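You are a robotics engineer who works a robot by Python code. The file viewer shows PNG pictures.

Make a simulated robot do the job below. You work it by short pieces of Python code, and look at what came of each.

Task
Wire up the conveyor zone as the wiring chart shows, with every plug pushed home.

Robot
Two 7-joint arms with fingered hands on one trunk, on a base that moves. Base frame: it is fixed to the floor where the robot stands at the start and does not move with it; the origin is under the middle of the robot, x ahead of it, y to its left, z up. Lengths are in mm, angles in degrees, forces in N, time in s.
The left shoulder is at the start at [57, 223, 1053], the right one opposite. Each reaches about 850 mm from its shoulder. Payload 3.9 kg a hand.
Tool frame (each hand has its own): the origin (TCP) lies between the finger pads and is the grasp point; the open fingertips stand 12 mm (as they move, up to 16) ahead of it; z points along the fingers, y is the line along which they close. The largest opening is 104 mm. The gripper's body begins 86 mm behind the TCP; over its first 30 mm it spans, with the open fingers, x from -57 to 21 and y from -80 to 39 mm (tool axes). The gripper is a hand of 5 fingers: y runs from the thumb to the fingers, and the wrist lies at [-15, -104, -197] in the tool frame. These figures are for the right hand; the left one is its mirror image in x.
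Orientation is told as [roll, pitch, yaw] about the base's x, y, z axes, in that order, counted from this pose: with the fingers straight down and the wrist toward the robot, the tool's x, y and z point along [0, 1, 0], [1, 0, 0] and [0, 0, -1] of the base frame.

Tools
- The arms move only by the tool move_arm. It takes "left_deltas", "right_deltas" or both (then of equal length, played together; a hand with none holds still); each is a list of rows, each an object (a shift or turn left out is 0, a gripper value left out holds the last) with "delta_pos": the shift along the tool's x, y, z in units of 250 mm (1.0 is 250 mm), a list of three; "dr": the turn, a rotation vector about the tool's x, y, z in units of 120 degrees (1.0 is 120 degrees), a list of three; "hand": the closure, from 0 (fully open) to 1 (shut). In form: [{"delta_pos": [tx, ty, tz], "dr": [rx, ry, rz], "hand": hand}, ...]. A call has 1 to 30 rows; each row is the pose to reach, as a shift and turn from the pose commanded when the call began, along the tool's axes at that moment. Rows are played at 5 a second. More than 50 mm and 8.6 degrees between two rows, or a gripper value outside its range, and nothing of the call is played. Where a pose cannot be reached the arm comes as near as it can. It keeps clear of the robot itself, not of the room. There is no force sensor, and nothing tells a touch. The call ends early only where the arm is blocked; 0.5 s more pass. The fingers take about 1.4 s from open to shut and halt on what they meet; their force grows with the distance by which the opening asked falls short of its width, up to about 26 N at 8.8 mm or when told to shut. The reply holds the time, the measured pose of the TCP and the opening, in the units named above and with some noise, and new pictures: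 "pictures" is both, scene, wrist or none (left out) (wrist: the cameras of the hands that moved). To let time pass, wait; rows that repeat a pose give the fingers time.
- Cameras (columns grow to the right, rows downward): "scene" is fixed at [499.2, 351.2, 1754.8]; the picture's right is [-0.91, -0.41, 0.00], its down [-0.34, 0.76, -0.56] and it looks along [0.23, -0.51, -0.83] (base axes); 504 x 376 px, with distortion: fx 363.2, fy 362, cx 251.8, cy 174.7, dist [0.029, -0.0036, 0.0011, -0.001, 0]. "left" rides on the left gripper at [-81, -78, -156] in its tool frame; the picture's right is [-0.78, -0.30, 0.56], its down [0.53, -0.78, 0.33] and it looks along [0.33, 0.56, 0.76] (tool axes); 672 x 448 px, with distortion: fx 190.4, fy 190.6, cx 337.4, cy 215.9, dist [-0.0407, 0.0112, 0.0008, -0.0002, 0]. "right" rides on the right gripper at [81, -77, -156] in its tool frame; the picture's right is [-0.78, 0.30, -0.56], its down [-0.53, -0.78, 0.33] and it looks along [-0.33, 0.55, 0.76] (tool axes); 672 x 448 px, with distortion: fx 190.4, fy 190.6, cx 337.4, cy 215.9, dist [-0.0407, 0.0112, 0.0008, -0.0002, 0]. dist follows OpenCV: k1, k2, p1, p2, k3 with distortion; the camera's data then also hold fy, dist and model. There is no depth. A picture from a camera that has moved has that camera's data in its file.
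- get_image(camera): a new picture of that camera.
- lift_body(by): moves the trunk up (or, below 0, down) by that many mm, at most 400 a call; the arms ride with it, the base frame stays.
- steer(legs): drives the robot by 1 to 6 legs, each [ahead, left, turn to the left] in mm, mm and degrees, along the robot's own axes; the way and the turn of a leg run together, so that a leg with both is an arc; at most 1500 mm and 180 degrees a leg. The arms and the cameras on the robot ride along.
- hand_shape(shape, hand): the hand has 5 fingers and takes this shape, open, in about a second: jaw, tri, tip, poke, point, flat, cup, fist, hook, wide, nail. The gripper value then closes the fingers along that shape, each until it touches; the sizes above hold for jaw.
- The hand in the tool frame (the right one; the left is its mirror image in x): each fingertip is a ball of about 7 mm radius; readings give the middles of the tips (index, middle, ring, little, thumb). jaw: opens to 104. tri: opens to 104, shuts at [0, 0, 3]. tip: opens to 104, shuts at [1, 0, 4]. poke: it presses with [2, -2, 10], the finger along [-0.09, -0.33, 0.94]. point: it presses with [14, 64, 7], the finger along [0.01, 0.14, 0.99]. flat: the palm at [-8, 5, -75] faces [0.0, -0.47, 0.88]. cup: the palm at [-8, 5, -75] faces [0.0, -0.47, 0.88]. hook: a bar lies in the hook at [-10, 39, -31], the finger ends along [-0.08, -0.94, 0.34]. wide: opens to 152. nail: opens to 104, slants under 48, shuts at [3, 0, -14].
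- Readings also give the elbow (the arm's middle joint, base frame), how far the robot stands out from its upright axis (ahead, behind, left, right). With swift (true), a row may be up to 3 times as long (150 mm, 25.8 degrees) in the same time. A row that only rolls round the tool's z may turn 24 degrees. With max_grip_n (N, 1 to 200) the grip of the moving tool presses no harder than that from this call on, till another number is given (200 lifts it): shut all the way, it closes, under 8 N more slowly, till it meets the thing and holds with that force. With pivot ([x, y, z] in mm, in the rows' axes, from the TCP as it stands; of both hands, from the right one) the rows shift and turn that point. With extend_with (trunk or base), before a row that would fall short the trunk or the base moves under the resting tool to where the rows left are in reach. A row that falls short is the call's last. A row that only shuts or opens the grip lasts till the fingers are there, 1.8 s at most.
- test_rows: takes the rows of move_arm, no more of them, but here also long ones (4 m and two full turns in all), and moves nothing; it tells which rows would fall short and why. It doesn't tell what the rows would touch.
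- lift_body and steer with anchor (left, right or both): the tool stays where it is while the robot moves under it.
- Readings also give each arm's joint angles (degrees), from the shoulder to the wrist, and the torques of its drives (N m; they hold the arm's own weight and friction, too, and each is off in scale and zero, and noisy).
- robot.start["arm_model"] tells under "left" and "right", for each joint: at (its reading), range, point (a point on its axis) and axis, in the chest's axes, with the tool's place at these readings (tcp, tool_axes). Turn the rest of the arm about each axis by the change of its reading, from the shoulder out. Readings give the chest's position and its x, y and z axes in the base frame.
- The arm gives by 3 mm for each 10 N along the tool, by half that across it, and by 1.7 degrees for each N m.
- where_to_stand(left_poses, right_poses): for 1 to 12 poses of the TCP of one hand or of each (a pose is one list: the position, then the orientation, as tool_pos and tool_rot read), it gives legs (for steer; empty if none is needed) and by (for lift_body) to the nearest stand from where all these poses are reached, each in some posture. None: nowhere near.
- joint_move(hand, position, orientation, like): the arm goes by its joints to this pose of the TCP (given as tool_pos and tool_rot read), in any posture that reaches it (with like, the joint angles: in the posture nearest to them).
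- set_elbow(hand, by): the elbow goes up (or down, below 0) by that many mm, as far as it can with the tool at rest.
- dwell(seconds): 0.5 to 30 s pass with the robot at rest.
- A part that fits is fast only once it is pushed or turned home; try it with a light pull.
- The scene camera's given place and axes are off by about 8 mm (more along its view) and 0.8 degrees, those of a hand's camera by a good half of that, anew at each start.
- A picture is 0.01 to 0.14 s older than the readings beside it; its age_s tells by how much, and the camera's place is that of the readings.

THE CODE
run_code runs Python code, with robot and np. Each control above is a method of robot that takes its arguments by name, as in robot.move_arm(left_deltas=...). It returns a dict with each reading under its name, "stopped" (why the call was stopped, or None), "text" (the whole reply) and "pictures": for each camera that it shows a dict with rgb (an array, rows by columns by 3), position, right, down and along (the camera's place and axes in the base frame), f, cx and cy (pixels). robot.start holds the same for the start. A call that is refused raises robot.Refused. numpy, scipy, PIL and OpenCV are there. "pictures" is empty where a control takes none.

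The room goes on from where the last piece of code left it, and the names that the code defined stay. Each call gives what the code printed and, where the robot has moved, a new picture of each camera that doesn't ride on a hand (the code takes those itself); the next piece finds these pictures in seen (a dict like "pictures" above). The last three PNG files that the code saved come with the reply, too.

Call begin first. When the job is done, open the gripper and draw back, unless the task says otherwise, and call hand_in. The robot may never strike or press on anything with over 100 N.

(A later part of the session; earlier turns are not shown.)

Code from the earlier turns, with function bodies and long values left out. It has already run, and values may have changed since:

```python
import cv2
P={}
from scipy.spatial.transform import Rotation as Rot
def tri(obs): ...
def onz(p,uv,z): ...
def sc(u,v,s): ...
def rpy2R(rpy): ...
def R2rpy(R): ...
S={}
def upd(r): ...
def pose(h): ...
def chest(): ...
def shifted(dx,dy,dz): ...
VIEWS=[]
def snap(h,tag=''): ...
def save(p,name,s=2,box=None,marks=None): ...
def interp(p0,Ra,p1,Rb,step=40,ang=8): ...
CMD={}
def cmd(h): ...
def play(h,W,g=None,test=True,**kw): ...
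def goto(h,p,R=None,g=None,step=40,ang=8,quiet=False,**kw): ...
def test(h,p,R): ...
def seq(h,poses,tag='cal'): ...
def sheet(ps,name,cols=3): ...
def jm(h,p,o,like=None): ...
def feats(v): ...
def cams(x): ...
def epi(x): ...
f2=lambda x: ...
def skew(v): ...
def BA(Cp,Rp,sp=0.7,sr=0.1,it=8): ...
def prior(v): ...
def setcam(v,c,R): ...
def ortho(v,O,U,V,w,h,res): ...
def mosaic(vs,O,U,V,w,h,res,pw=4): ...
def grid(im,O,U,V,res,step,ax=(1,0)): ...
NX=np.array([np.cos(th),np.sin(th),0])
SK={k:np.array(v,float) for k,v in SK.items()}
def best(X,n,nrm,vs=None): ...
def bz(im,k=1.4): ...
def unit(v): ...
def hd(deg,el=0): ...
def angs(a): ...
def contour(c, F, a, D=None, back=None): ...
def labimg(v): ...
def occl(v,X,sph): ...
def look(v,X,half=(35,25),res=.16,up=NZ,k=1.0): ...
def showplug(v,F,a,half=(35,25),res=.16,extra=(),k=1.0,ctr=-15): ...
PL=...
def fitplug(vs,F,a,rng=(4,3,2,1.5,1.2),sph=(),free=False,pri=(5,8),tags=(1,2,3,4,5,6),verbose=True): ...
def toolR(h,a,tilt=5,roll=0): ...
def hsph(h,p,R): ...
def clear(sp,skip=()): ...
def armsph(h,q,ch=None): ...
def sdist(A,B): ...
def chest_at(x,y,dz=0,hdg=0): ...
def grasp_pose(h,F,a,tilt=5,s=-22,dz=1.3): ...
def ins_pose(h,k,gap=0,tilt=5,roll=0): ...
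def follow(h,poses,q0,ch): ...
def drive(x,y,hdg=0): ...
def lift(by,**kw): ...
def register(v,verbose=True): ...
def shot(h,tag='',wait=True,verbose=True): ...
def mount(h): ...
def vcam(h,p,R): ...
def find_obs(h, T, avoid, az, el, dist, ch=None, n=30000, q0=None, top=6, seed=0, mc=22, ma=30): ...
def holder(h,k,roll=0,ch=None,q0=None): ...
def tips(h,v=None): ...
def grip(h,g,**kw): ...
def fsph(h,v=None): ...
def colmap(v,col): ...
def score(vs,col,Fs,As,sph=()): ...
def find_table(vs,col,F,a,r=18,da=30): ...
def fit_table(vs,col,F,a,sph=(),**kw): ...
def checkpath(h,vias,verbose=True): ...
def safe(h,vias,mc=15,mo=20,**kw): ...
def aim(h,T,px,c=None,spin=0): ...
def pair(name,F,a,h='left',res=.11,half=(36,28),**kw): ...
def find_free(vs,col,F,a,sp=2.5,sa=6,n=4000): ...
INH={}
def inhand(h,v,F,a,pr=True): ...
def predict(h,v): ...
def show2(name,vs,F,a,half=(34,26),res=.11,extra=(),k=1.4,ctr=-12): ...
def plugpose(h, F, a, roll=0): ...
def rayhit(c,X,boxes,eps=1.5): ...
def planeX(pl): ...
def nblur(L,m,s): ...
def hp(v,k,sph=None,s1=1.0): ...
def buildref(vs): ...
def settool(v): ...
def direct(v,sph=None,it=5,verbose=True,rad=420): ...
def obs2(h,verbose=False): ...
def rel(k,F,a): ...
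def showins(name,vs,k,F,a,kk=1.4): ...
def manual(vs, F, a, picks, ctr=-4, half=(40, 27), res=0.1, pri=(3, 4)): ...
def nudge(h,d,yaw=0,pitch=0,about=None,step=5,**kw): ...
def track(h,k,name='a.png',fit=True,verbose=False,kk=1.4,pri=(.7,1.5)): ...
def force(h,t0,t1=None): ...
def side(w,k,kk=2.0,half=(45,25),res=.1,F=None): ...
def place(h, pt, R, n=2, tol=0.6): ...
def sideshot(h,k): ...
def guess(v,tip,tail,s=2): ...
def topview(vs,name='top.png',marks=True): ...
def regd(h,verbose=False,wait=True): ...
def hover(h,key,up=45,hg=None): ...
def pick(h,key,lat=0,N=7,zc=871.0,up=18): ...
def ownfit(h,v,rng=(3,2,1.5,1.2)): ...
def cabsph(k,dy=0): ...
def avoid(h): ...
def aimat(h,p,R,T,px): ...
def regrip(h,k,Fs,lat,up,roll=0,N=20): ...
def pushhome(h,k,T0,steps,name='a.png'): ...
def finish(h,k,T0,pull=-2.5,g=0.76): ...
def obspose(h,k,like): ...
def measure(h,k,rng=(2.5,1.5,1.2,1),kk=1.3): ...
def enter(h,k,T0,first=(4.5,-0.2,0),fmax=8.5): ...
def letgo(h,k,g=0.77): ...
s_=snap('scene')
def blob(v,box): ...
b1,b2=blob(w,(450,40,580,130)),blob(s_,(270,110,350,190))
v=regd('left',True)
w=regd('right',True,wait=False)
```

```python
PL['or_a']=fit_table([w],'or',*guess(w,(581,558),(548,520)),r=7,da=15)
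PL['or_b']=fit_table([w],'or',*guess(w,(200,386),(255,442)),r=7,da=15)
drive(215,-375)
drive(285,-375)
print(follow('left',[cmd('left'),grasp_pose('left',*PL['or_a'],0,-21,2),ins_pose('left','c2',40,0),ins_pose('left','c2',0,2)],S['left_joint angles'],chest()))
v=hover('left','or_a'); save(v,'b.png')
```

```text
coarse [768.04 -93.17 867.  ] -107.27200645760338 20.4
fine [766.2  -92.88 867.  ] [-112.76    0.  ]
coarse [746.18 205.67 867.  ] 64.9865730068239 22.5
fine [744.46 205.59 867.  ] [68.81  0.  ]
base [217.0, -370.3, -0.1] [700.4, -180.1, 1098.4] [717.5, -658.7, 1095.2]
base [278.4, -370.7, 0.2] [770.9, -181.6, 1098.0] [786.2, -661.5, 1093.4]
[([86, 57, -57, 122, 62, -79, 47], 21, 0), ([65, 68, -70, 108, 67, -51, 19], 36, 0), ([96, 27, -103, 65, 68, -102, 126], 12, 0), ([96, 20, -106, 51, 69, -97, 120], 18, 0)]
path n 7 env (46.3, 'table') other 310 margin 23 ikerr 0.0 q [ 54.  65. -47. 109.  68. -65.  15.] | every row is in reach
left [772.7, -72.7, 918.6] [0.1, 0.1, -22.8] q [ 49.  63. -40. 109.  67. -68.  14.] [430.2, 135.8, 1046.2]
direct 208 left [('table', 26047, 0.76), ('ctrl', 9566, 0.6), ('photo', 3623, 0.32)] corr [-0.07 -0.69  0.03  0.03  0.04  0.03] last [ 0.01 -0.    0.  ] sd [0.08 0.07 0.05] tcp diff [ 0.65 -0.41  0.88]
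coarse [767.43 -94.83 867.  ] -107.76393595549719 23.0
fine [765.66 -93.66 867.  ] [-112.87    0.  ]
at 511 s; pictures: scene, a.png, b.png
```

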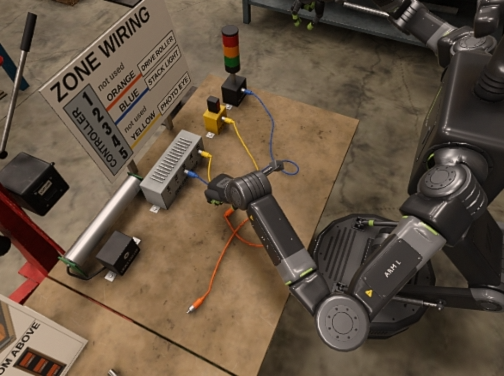

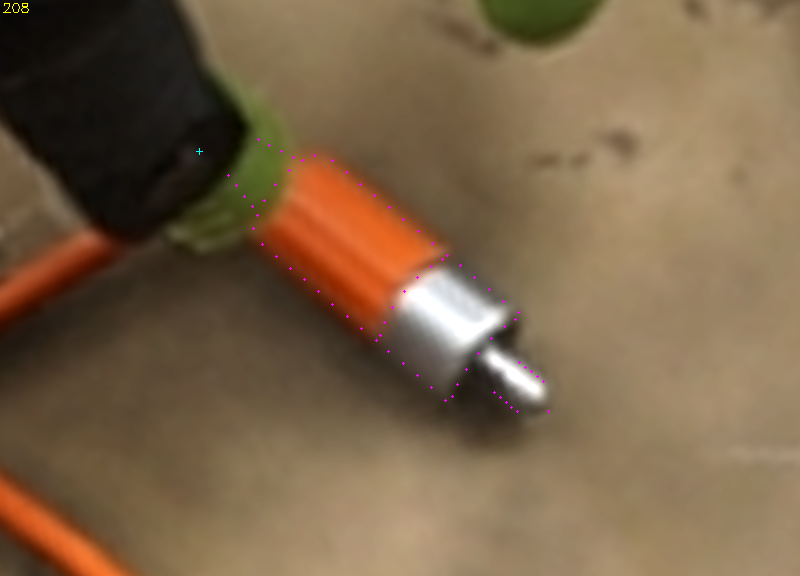

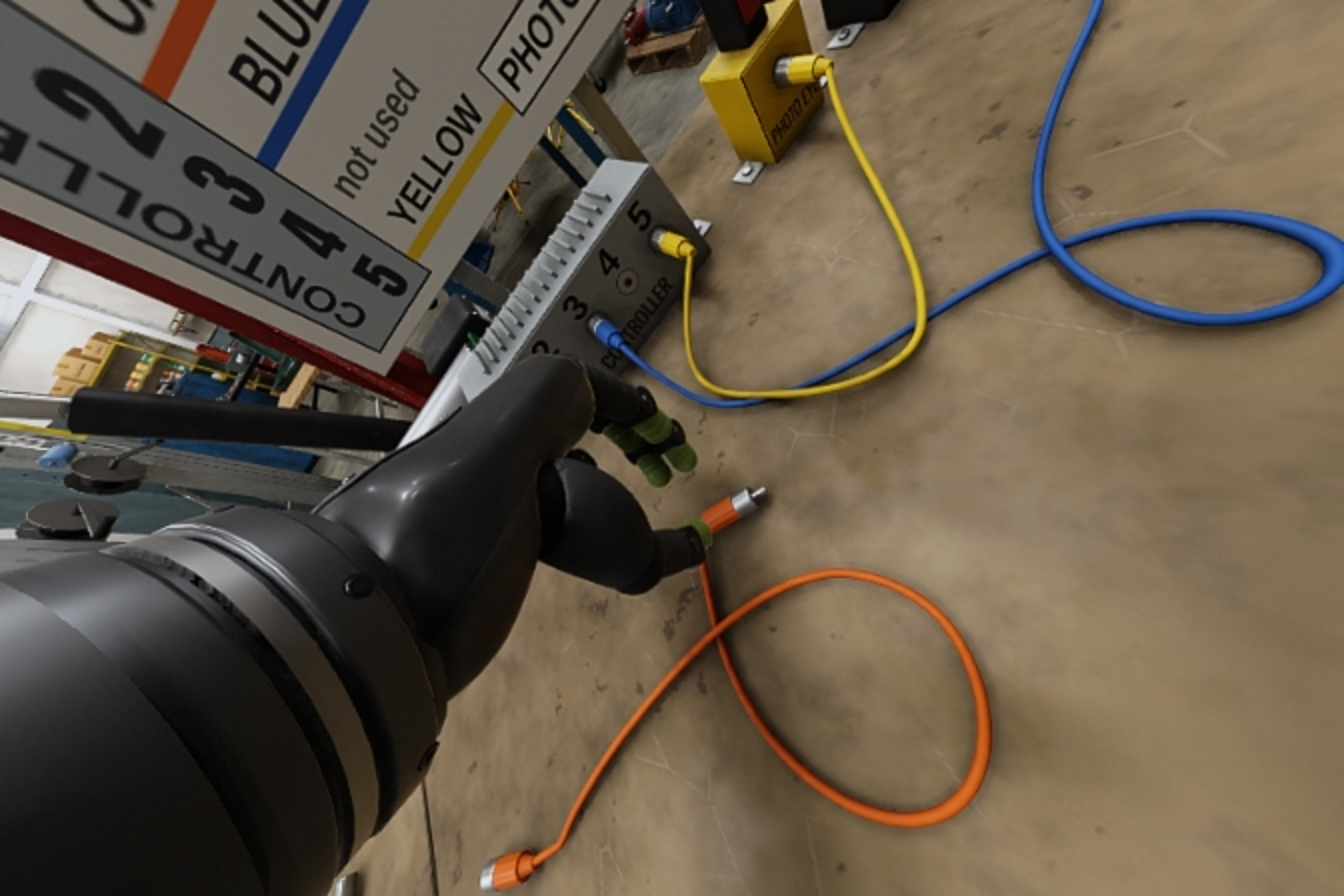

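```python
v=pick('left','or_a',zc=871.3,N=8)
```

```text
place err [-0.82  1.09 -0.18] rot [ 0.1   0.07 -0.  ]
place err [ 0.2  -0.06 -0.31] rot [ 0.1   0.05 -0.02]
down force [-0.44  0.9  -2.42]
at [ 0.1  -0.66  0.99] 873.2869867446971
width 8.1 [[-9.0, 10.1, 4.7], [8.4, 10.9, 3.7], [0.3, -16.0, 4.6]]
w 8.0 [[-8.5, 9.8, 4.7], [8.6, 11.7, 2.6], [1.3, -14.1, 2.6]]
F [764.67 -92.56 883.85] ang [-112.98    0.77] n [16] res 0.1 
in hand F [-19.92  -1.66   5.27] a [-1.   -0.   -0.01] mid [ 0.07 -1.62  5.56] | world [764.67 -92.56 883.85] [-112.98    0.77]
at 519 s; pictures: scene, a.png
```

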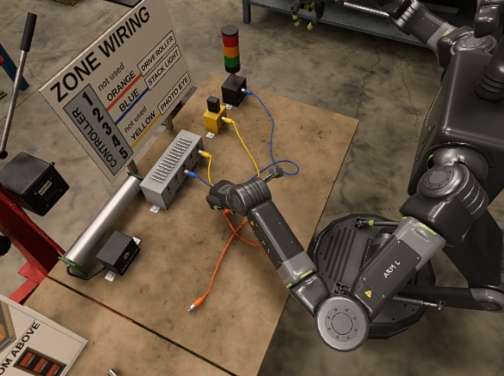

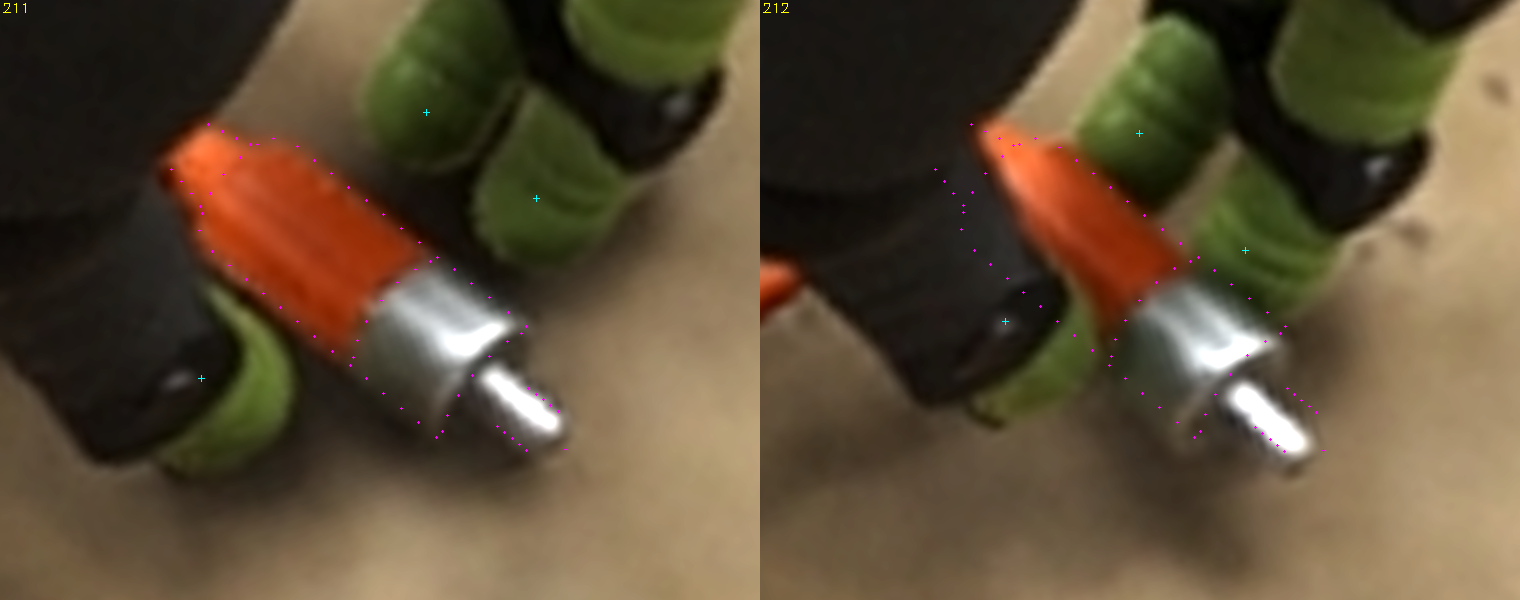

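```python
h='left';k='c2'
INH[h]=(np.array([-20.,-3,5.5]),unit([-1,-.06,-.02]))
p,R=cmd(h); p1,R1=plugpose(h,SK[k]-NX*38,NX)
Rmid=Rot.from_matrix([R,R1]).mean().as_matrix()
safe(h,[(p+[3,3,30],R),([810,-68,922],Rmid),(p1+[-30,3,5],R1),(p1,R1)],mc=10)
print(S['left_width'])
v=regd(h,True); save(v,'b.png')
p2=SK[k]+[-200.6,-19.4,70.5]; R2=rpy2R([-131.4,56.3,139.2])
c2_=vcam('right',p2,R2)['position']+[0,0,22]; vv=vcam('right',p2+[0,0,22],R2); p2,R2=aimat('right',p2+[0,0,22],R2,SK[k],(58,110))
pl,Rl=cmd('right'); Rm=Rot.from_matrix([Rl,R2]).mean().as_matrix()
vias=[([720,-440,1130],Rm),(p2+[-20,-130,50],R2),(p2,R2)]
checkpath('right',vias); print(p2,R2rpy(R2),hsph('right',p2,R2)[-4:])
```

```text
path n 18 env (31.8, 'ctrl') other 355 margin 1 ikerr 0.0 q [  91.   25.  -92.   59.   60. -109.  122.] | every row is in reach
left [878.2, -75.6, 914.4] [1.1, -0.1, 92.2] q [  89.   26.  -88.   61.   57. -110.  122.] [607.0, -25.9, 1126.7]
6.6
direct 213 left [('table', 11760, 0.52)] corr [-0.17 -0.86  1.05 -0.08  0.08  0.01] last [-0.01 -0.04 -0.02] sd [0.17 0.25 0.21] tcp diff [ 0.11 -1.67  2.8 ]
path n 24 env (59.5, 'tower') other 38 margin 9 ikerr 0.0 q [ 73.   2. -80.  71. 129. -39. 143.] | every row is in reach
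[739.39 -97.03 991.29] [-120.04   57.22  148.1 ] [[ 754.23 -315.99 1032.37   58.  ]
 [ 840.37 -282.36  977.68   30.  ]
 [ 830.64 -265.14  975.78   18.  ]
 [ 799.68 -285.18  998.97   20.  ]]
at 528 s; pictures: scene, b.png
```

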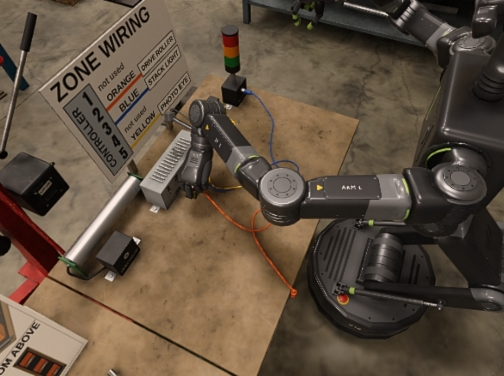

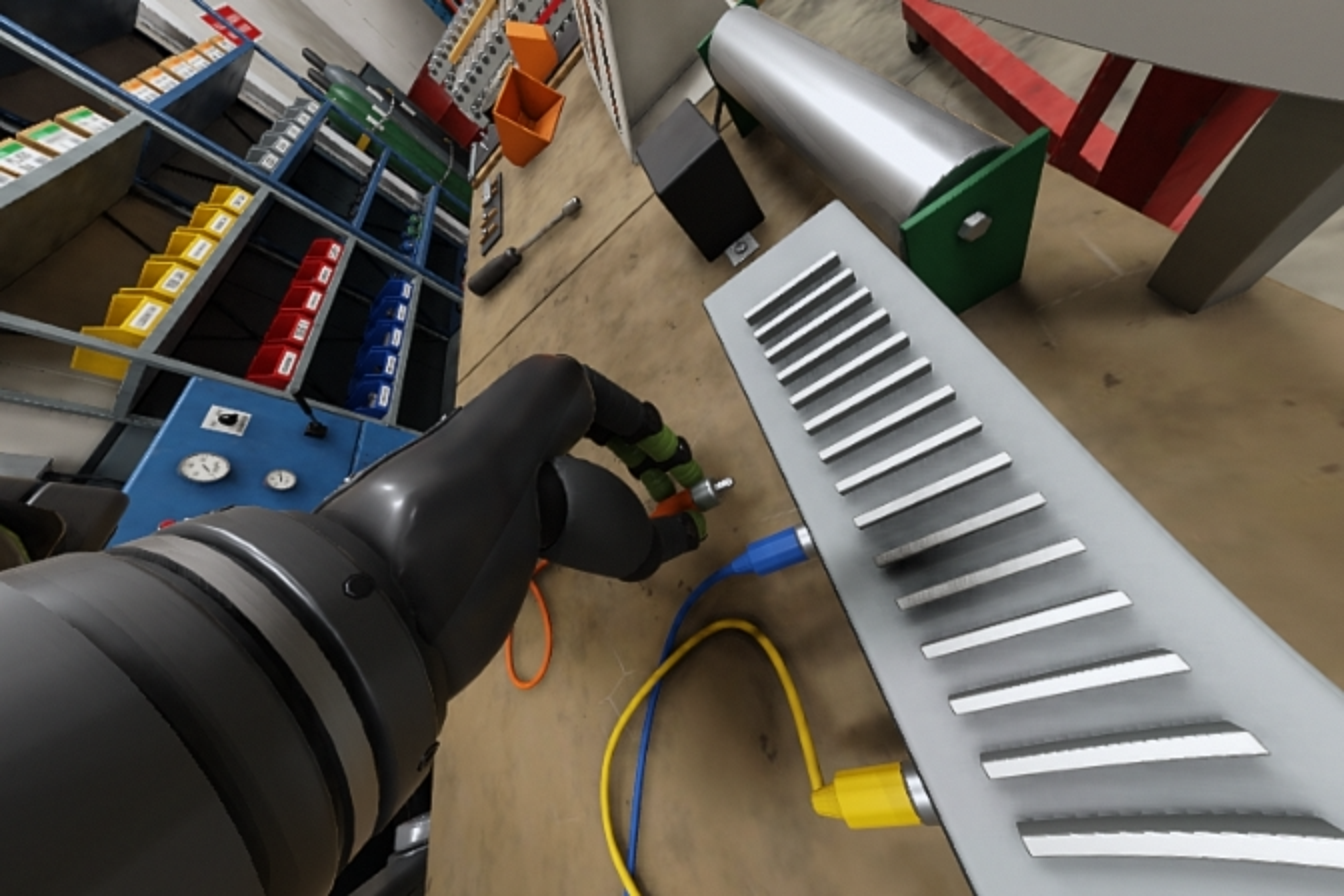

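```python
c_=CMD.get('left'); upd(robot.set_elbow(hand='left',by=50)); print(S['left_tool_pos'],S['left_joint angles'],S['left_elbow'],S['left_width'])
safe('right',vias)
v,w,F,a=measure(h,k); save(w,'b.png')
```

```text
[878.2, -75.9, 914.6] [100.2, 24.6, -109.9, 61.4, 74.7, -101.3, 126.3] [610.9, -30.8, 1173.2] 7.0
path n 24 env (59.5, 'tower') other 51 margin 8 ikerr 0.0 q [ 73.   2. -81.  71. 129. -39. 143.] | every row is in reach
right [738.8, -94.8, 989.9] [-119.7, 57.5, 148.4] q [ 66.   0. -69.  72. 112. -46. 151.] [603.6, -576.1, 997.3]
direct 214 left [('table', 11234, 0.49)] corr [-0.16 -0.79  0.85 -0.09  0.08  0.06] last [-0.02 -0.08 -0.01] sd [0.17 0.27 0.22] tcp diff [-0.49 -1.02  2.08]
direct 215 right [('table', 15553, 0.69), ('ctrl', 6428, 0.59)] corr [ 0.4  -0.6   0.23  0.07 -0.08 -0.2 ] last [0.01 0.01 0.  ] sd [0.17 0.11 0.1 ] tcp diff [ 0.69 -0.93 -0.02]
F [898.87 -78.76 911.76] ang [-0.04  2.73] n [19, 20] res 0.1 
in hand F [-20.52  -4.03   4.6 ] a [-1.   -0.04 -0.07] mid [-0.58 -3.23  5.96] | world [898.87 -78.76 911.76] [-0.04  2.73]
tip rel (along,left,up) [-29.16   0.65   2.21] face [-38.65   0.46   1.76] yaw,pitch [1.11 2.73]
at 535 s; pictures: scene, a.png, b.png
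```

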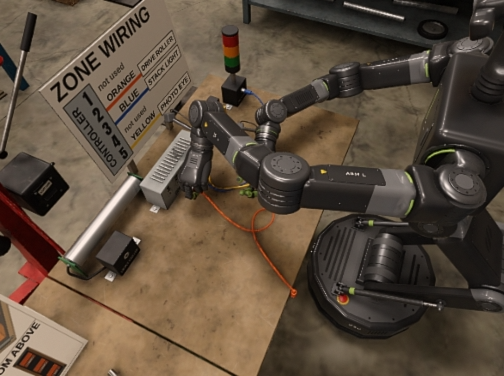

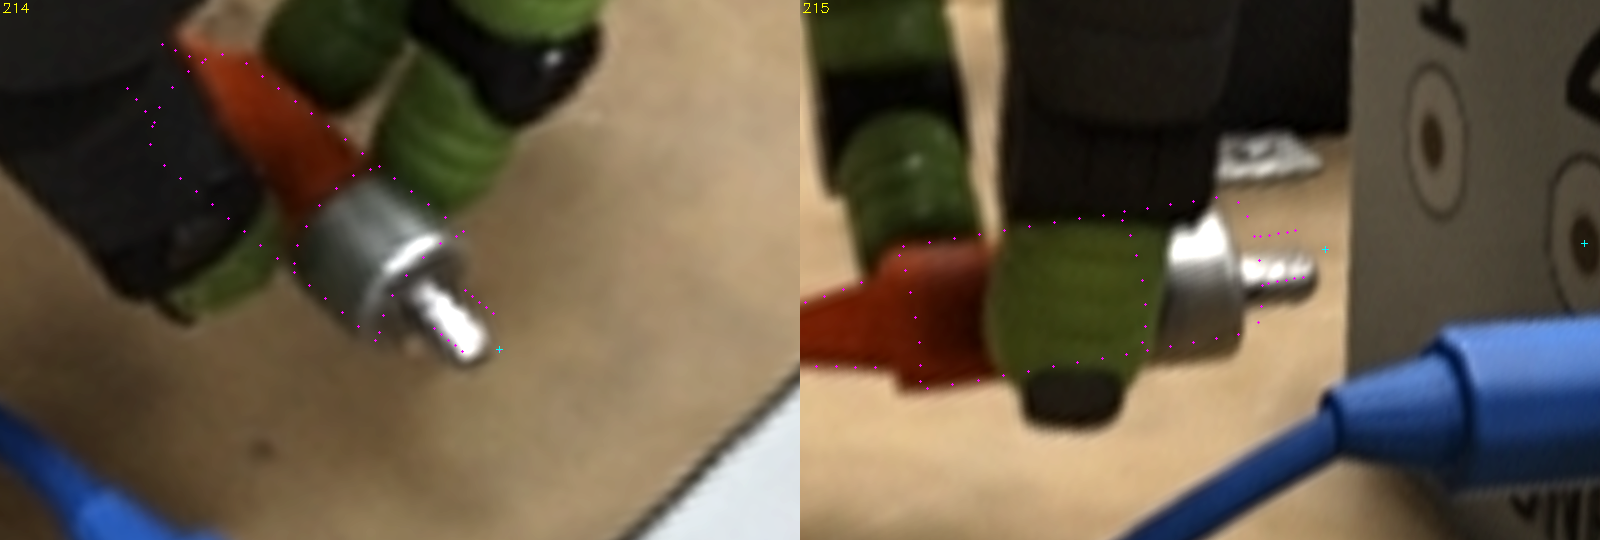

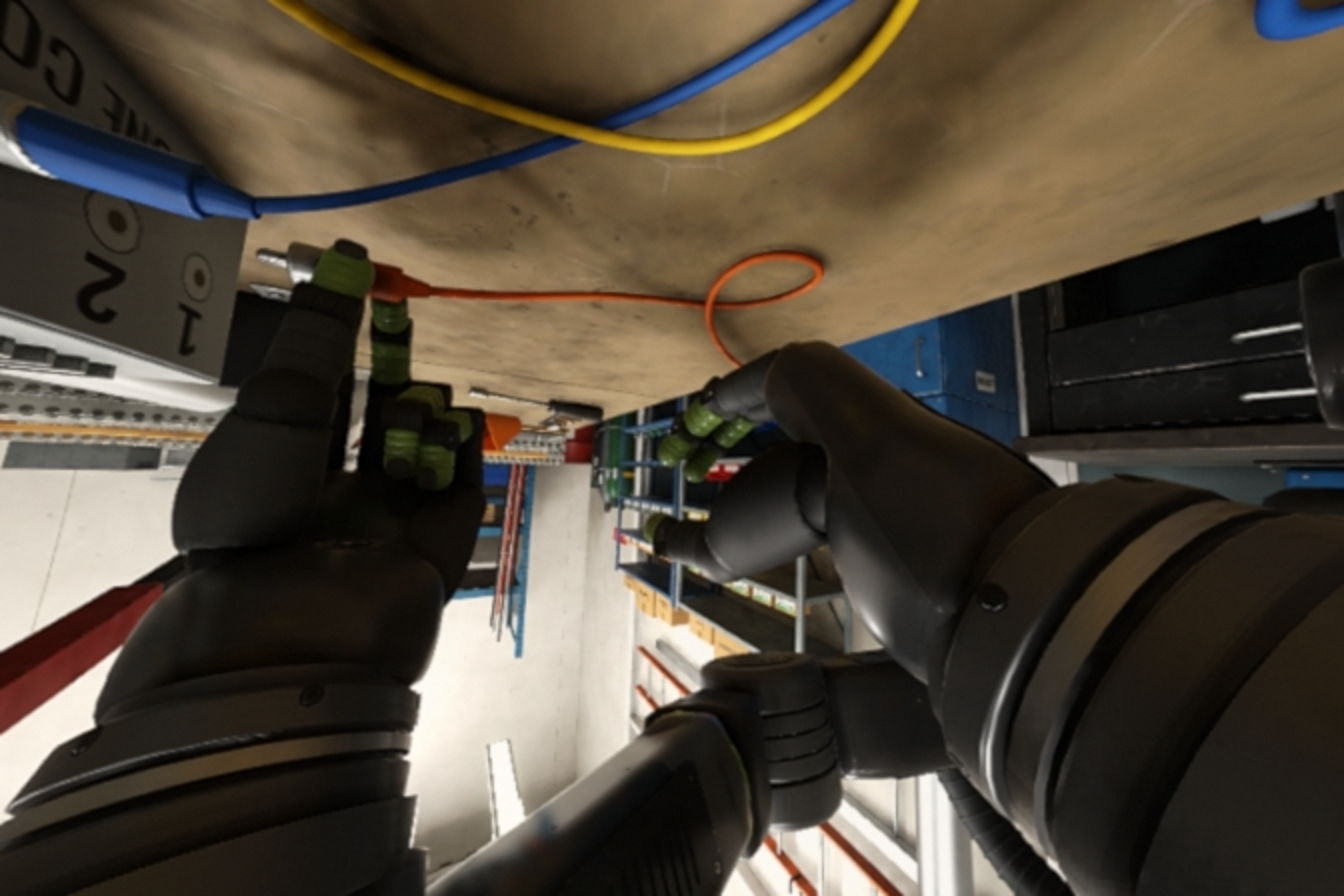

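```python
F2,a2=manual([v,w],F,a,[[('p',9.5,476,362),('l',-1,413,290),('l',-11,345,224)],[('p',9.5,517,273),('l',-3,412,282),('l',-32,110,319)]],pri=(5,8))
rel(k,F2,a2)
F3,a3,_=fitplug([v,w],F2,a2,sph=fsph(h,v),rng=(1.2,1.0,1.0),tags=(0,1,2,3,4,5,6,7),pri=(1,2)); rel(k,F3,a3)
F,a=(F2+F3)/2,unit(a2+a3); inhand(h,v,F,a); showins('a.png',[v,w],k,F,a)
```

```text
manual res [-0.65 -0.3   0.82 -0.29 -0.34  0.32  0.65 -0.19]
tip rel (along,left,up) [-30.5   -1.01   0.51] face [-39.94  -0.02   0.1 ] yaw,pitch [-6.02  2.46]
F [897.6  -79.08 909.54] ang [-6.46  1.76] n [27, 28] res 0.11 
tip rel (along,left,up) [-30.45  -0.76  -0.17] face [-39.91   0.12  -0.46] yaw,pitch [-5.31  1.76]
in hand F [-19.27  -4.36   6.57] a [-0.99 -0.16 -0.06] mid [ 0.45 -1.22  7.71] | world [897.59 -79.15 909.82] [-6.81  2.11]
at 535 s; pictures: a.png
```

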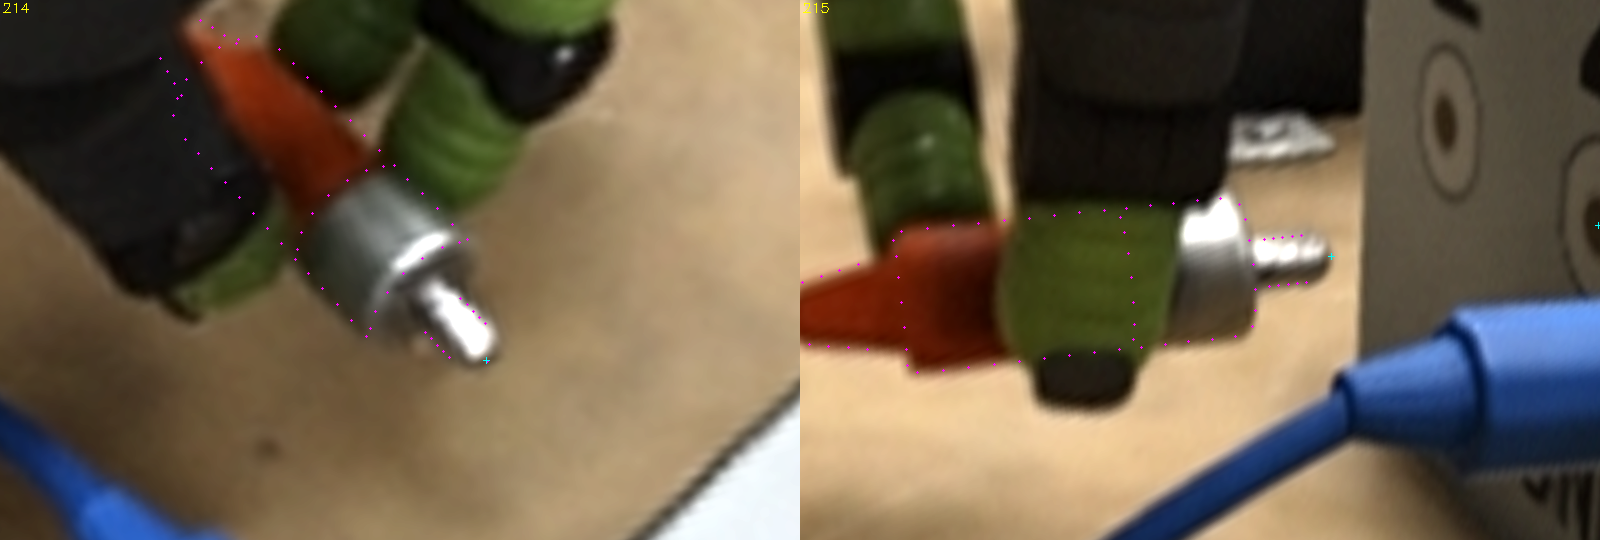

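```python
tp=F+a*9.5
nudge(h,[21,0.9,-0.1],yaw=4.2,about=tp,step=8)
v,w,F,a=track(h,k,kk=1.4,pri=(.6,1.0))
```

```text
asked [20.88 -1.13 -0.1 ] read [19.83 -1.2   0.6 ] lag [-1.82  2.44 -0.5 ] w 5.1 tq [33.07, 0.5, 4.3, -3.23, -0.22, -0.42, -0.25]
pred tip rel (along,left,up) [-9.63 -0.66  0.62] face [-19.12  -0.41   0.25] yaw,pitch [-1.53  2.26]
fit  tip rel (along,left,up) [-9.05 -0.31  0.72] face [-18.54  -0.2    0.32] yaw,pitch [-0.66  2.43]
at 537 s; pictures: scene, a.png
```

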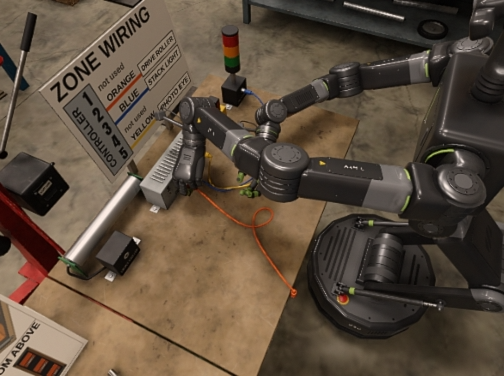

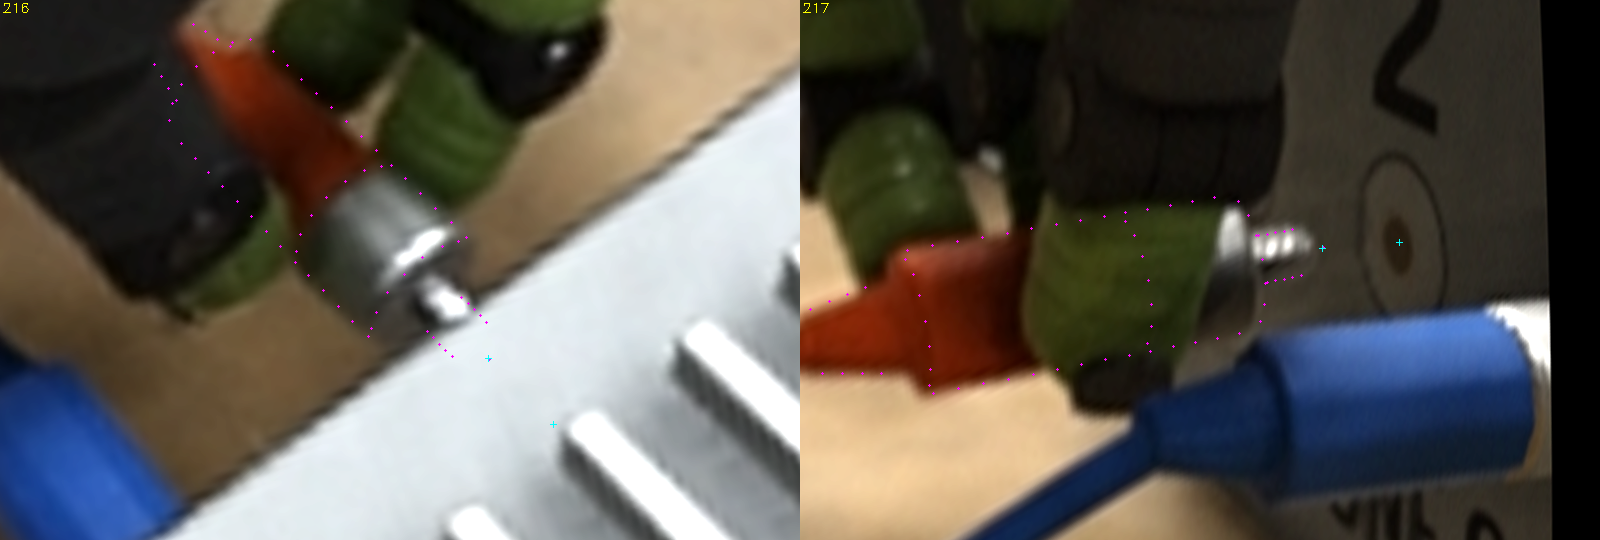

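```python
print(h,k, pose('left'), pose('right'))
```

```text
left c2 (array([898.3, -75.7, 916.3]), array([[-0.99, -0.11, -0.02],
       [-0.11,  0.99, -0.  ],
       [ 0.02, -0.  , -1.  ]])) (array([738.8, -95.1, 990.2]), array([[ 0.88, -0.46,  0.1 ],
       [ 0.04,  0.28,  0.96],
       [-0.47, -0.84,  0.27]]))
at 537 s; pictures: none, as the robot has not moved
```

```python
nudge(h,[6.5,0.4,-0.5],step=3)
v,w,F,a=track(h,k)
```

```text
asked [ 6.5  0.4 -0.5] read [ 6.45 -2.37 -0.2 ] lag [-2.18  0.07  0.8 ] w 5.1 tq [33.42, 0.5, 4.17, -3.1, -0.19, -0.53, -0.23]
pred tip rel (along,left,up) [-2.81 -1.53  0.85] face [-12.3   -1.27   0.48] yaw,pitch [-1.57  2.25]
fit  tip rel (along,left,up) [-2.2  -1.23  1.49] face [-11.69  -1.06   1.01] yaw,pitch [-0.98  2.86]
at 539 s; pictures: scene, a.png
```

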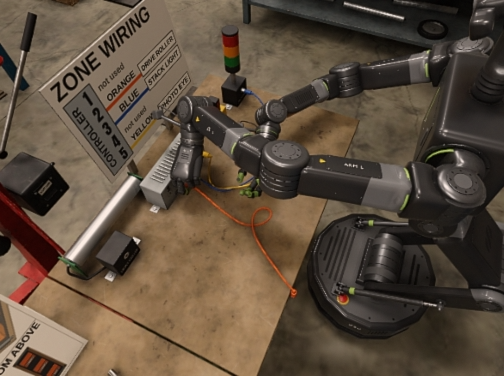

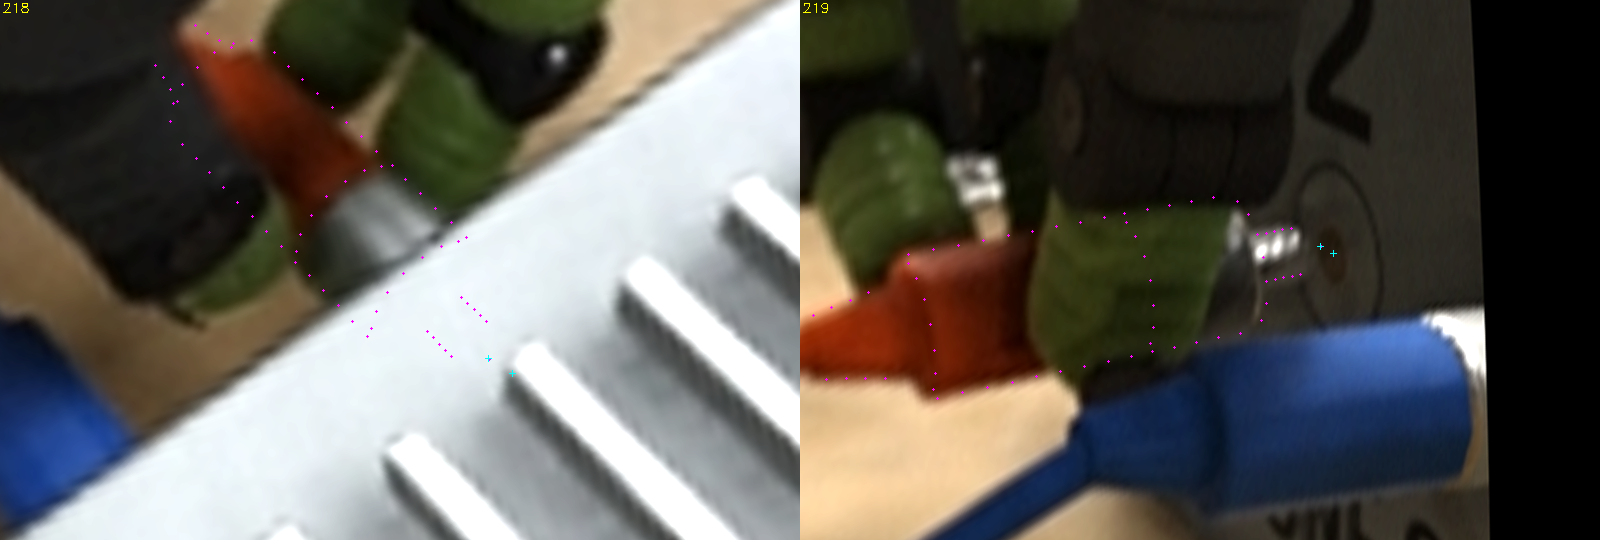

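```python
nudge(h,[0,1.4,-1.1],step=3)
v,w,F,a=track(h,k)
```

```text
asked [ 0.   1.4 -1.1] read [-1.03  1.58 -0.3 ] lag [-3.11  0.35  1.7 ] w 6.2 tq [32.21, 0.56, 4.28, -2.89, -0.25, -0.42, -0.22]
pred tip rel (along,left,up) [-3.36 -0.06 -0.08] face [-12.85   0.19  -0.46] yaw,pitch [-1.55  2.26]
fit  tip rel (along,left,up) [-3.87 -0.06  0.1 ] face [-13.36   0.31  -0.23] yaw,pitch [-2.21  2.01]
at 540 s; pictures: scene, a.png
```

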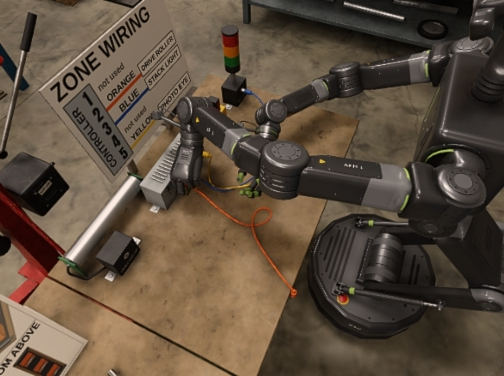

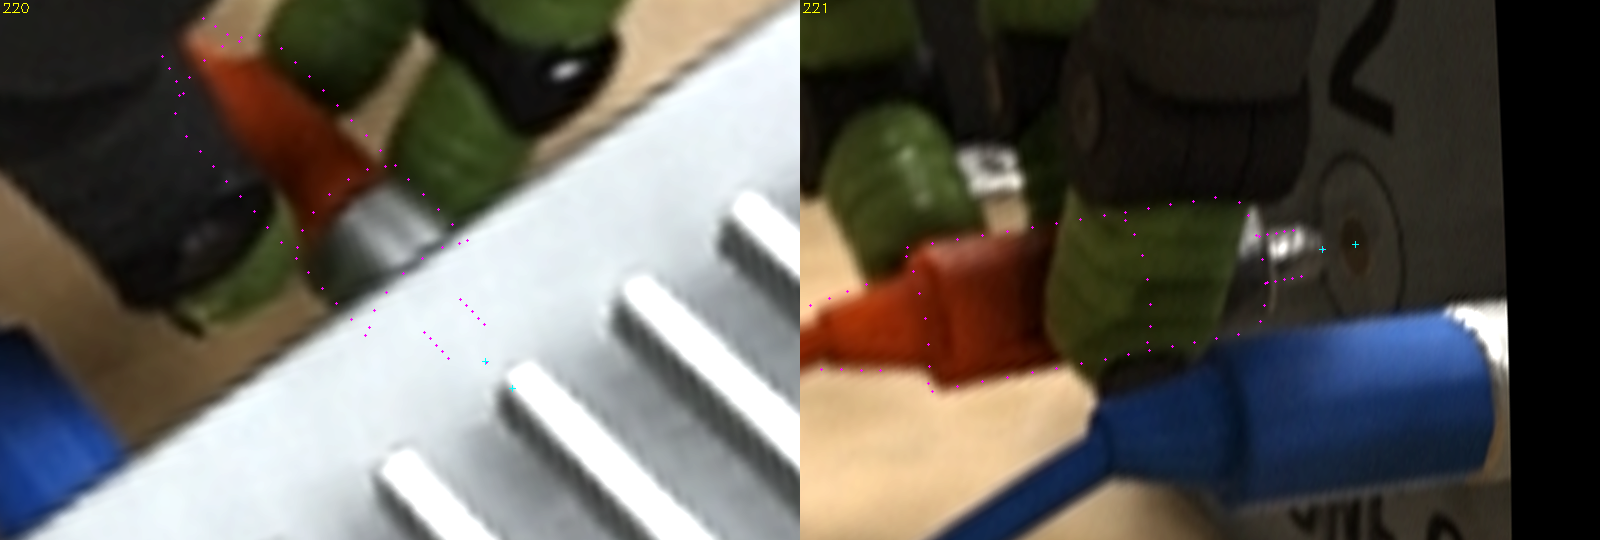

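```python
T0=np.array(S[h+'_joint torques'])
enter(h,k,T0,first=(5.5,0,0))
```

```text
asked [ 5.5 -0.   0. ] read [ 5.71 -0.49  0.1 ] lag [-3.   -0.34  1.6 ] w 6.6 tq [33.14, -0.08, 3.81, -4.1, -0.5, 0.18, -0.19]
force [ 3.21  0.88 -0.92]
width 5.7 [[-7.7, 8.5, 4.1], [9.1, 9.4, 2.4], [2.1, -14.6, 3.0]]
asked [4. 0. 0.] read [ 1.4   0.13 -0.4 ] lag [-4.02  1.02  0.7 ] w 5.7 tq [34.91, -0.69, 4.51, -3.95, -0.73, 1.22, -0.1]
force [ 7.72 -0.32  0.  ]
asked [ 2. -0.  0.] read [0.99 0.62 0.  ] lag [-5.03  1.64  0.7 ] w 6.2 tq [35.65, -0.61, 4.29, -4.24, -0.9, 1.7, -0.02]
force [10.03  0.08 -0.02]
asked [-3.5 -0.   0. ] read [ 0.91 -0.68 -0.4 ] lag [-0.62  0.96  0.3 ] w 6.5 tq [34.94, 0.4, 4.21, -3.35, -0.44, 0.27, -0.13]
force [ 3.4  -0.15  1.24]
at 545 s; pictures: scene, a.png
```

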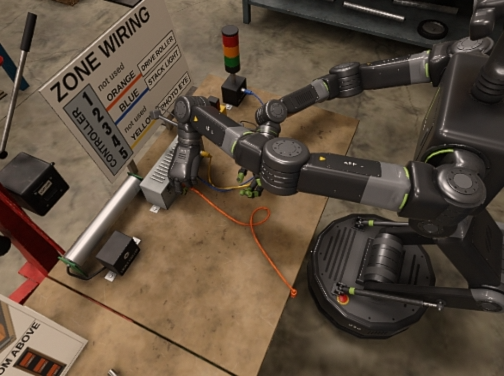

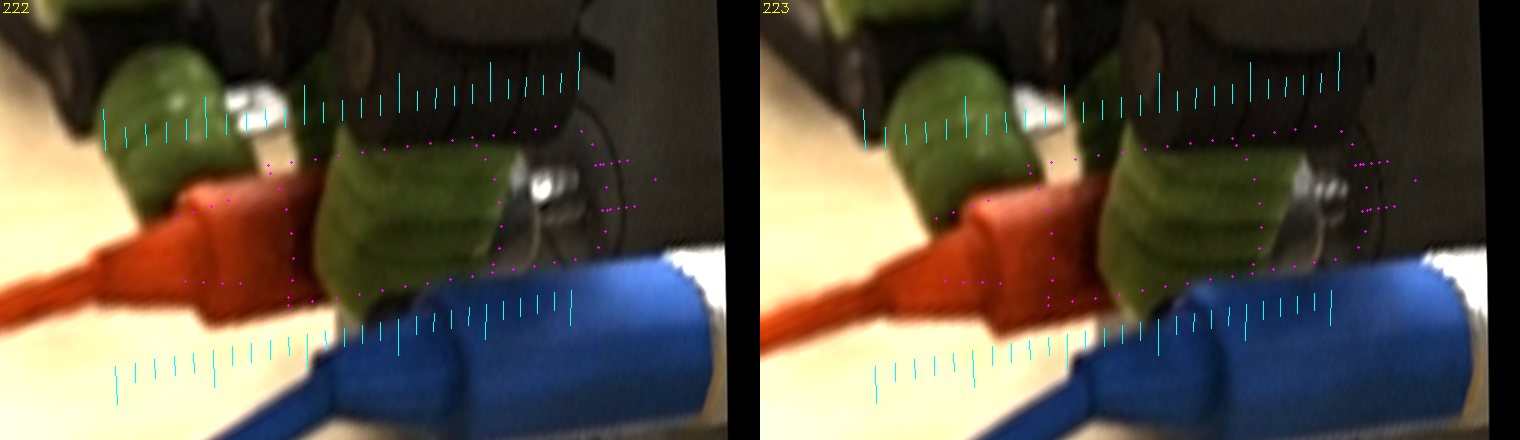

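```python
nudge(h,[4.5,0,0.3],step=2); print(force(h,T0)); i1=sideshot(h,k)
nudge(h,[-4.5,0,0],step=3); print(force(h,T0)); i2=sideshot(h,k); sheet([i1,i2],'a.png',2)
```

```text
asked [ 4.5 -0.   0.3] read [-0.51  0.59  0.9 ] lag [-5.73  1.45  1.  ] w 7.1 tq [35.84, -0.47, 3.97, -4.78, -1.07, 1.87, 0.04]
[11.14  0.95 -0.16]
asked [-4.5  0.   0. ] read [-0.18 -1.2  -1.1 ] lag [-1.21  0.25 -0.3 ] w 7.2 tq [34.44, 0.61, 3.96, -3.31, -0.36, -0.11, -0.15]
[1.76 0.21 1.12]
at 547 s; pictures: scene, a.png
```

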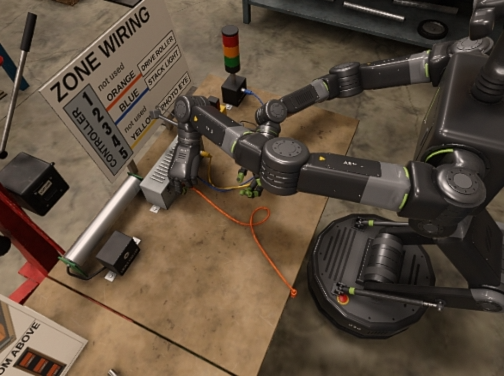

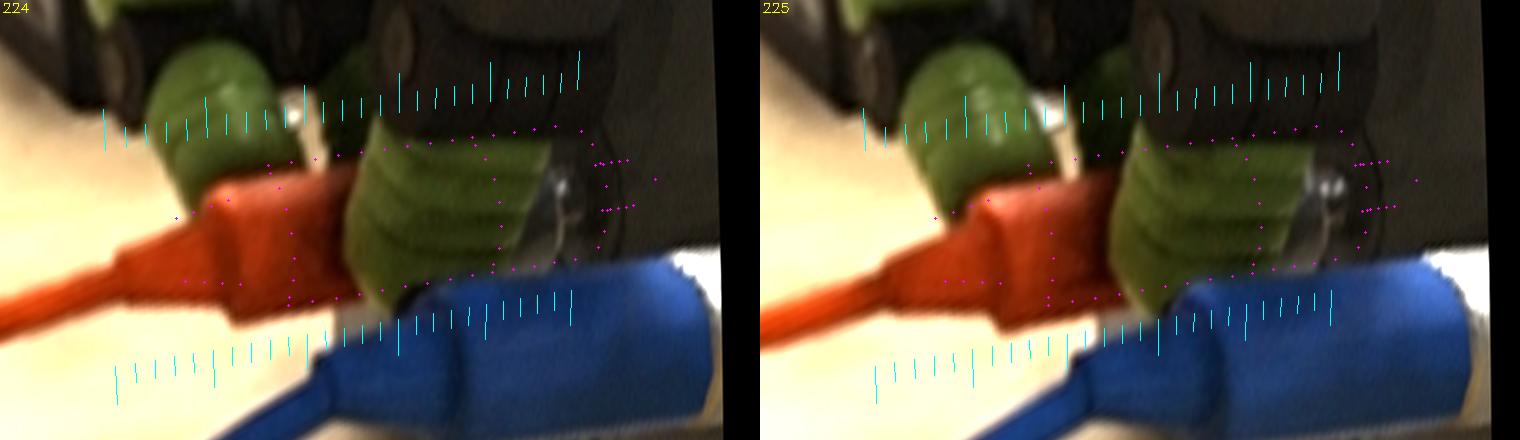

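```python
mid=letgo(h,k,0.785)
print(S['left_width'])
```

```text
width 22.7 [[-8.8, 18.5, 4.2], [8.3, 18.0, 3.7], [-1.0, -19.4, 2.7]]
F [933.9  -80.71 910.06] ang [0.1  2.77] n [18, 20] res 0.16 
tip rel (along,left,up) [ 5.9  -0.58  0.52] face [-3.59 -0.79  0.06] yaw,pitch [1.25 2.77]
mid [-26.55  -1.29  -1.05] tool [-24.52   2.04   6.87]
22.7
at 549 s; pictures: scene, a.png
```

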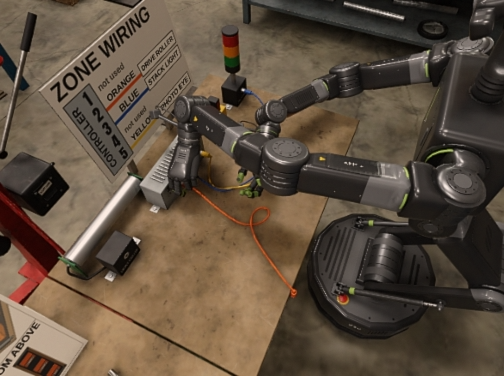

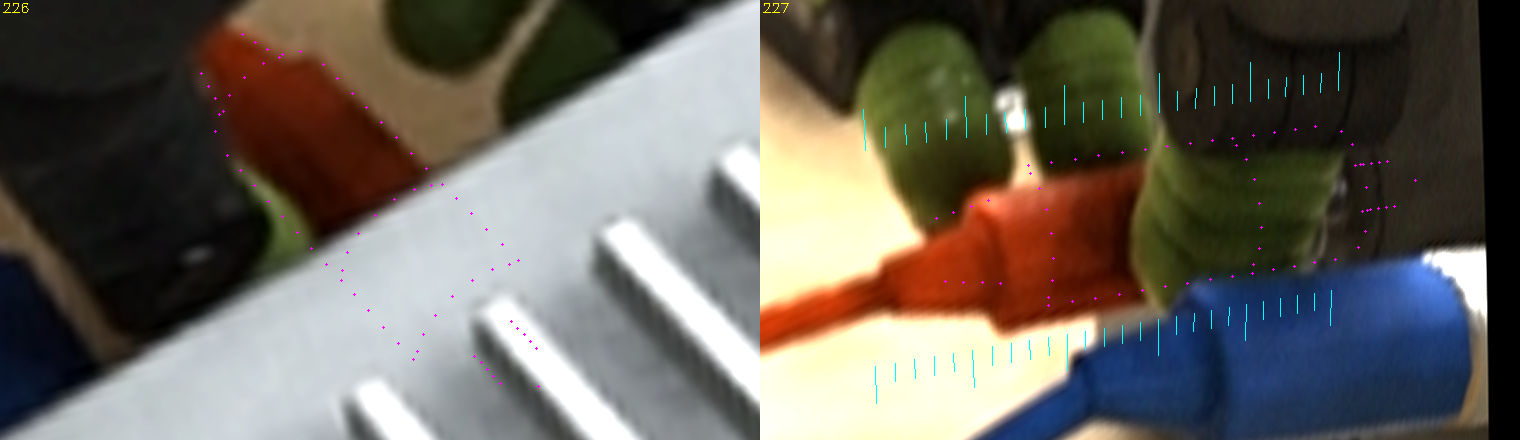

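```python
T0=regrip(h,k,-4.5,-0.6,-1.3)
pushhome(h,k,T0,[[3,0,0.6],[3,0,.3],[3,0,0],[3,0,0]])
```

```text
place err [ 0.58  0.79 -0.18] rot [-0.21 -0.11 -0.17]
place err [-1.01 -0.5  -0.69] rot [-0.09 -0.02 -0.16]
width 7.9 [[-8.7, 10.2, 4.5], [8.0, 10.2, 4.3], [-0.3, -12.2, 2.9]]
force [-0.11  0.22  1.17]
asked [3.  0.  0.6] read [ 1.57  1.73 -0.9 ] lag [-4.75  2.29 -0.2 ] w 7.5 tq [34.35, -0.84, 5.99, -3.95, -0.79, 0.81, -0.12]
force [ 5.95 -1.09  1.02]
asked [3.  0.  0.3] read [ 2.72 -0.85  1.6 ] lag [-5.03  1.35  1.  ] w 7.4 tq [37.2, -1.67, 6.64, -4.84, -1.35, 2.21, 0.05]
force [12.6  -1.76  2.33]
asked [3. 0. 0.] read [ 0.5   0.01 -1.6 ] lag [-7.43  1.26 -0.6 ] w 7.4 tq [38.21, -1.68, 7.11, -5.09, -1.61, 2.92, 0.15]
force [15.93 -2.02  2.52]
asked [3. 0. 0.] read [ 1.1  -0.08 -1.5 ] lag [-8.03  1.41 -0.5 ] w 7.2 tq [37.47, -1.46, 6.31, -4.82, -1.44, 2.52, 0.1]
force [14.03 -1.41  1.86]
at 559 s; pictures: scene, a.png
```

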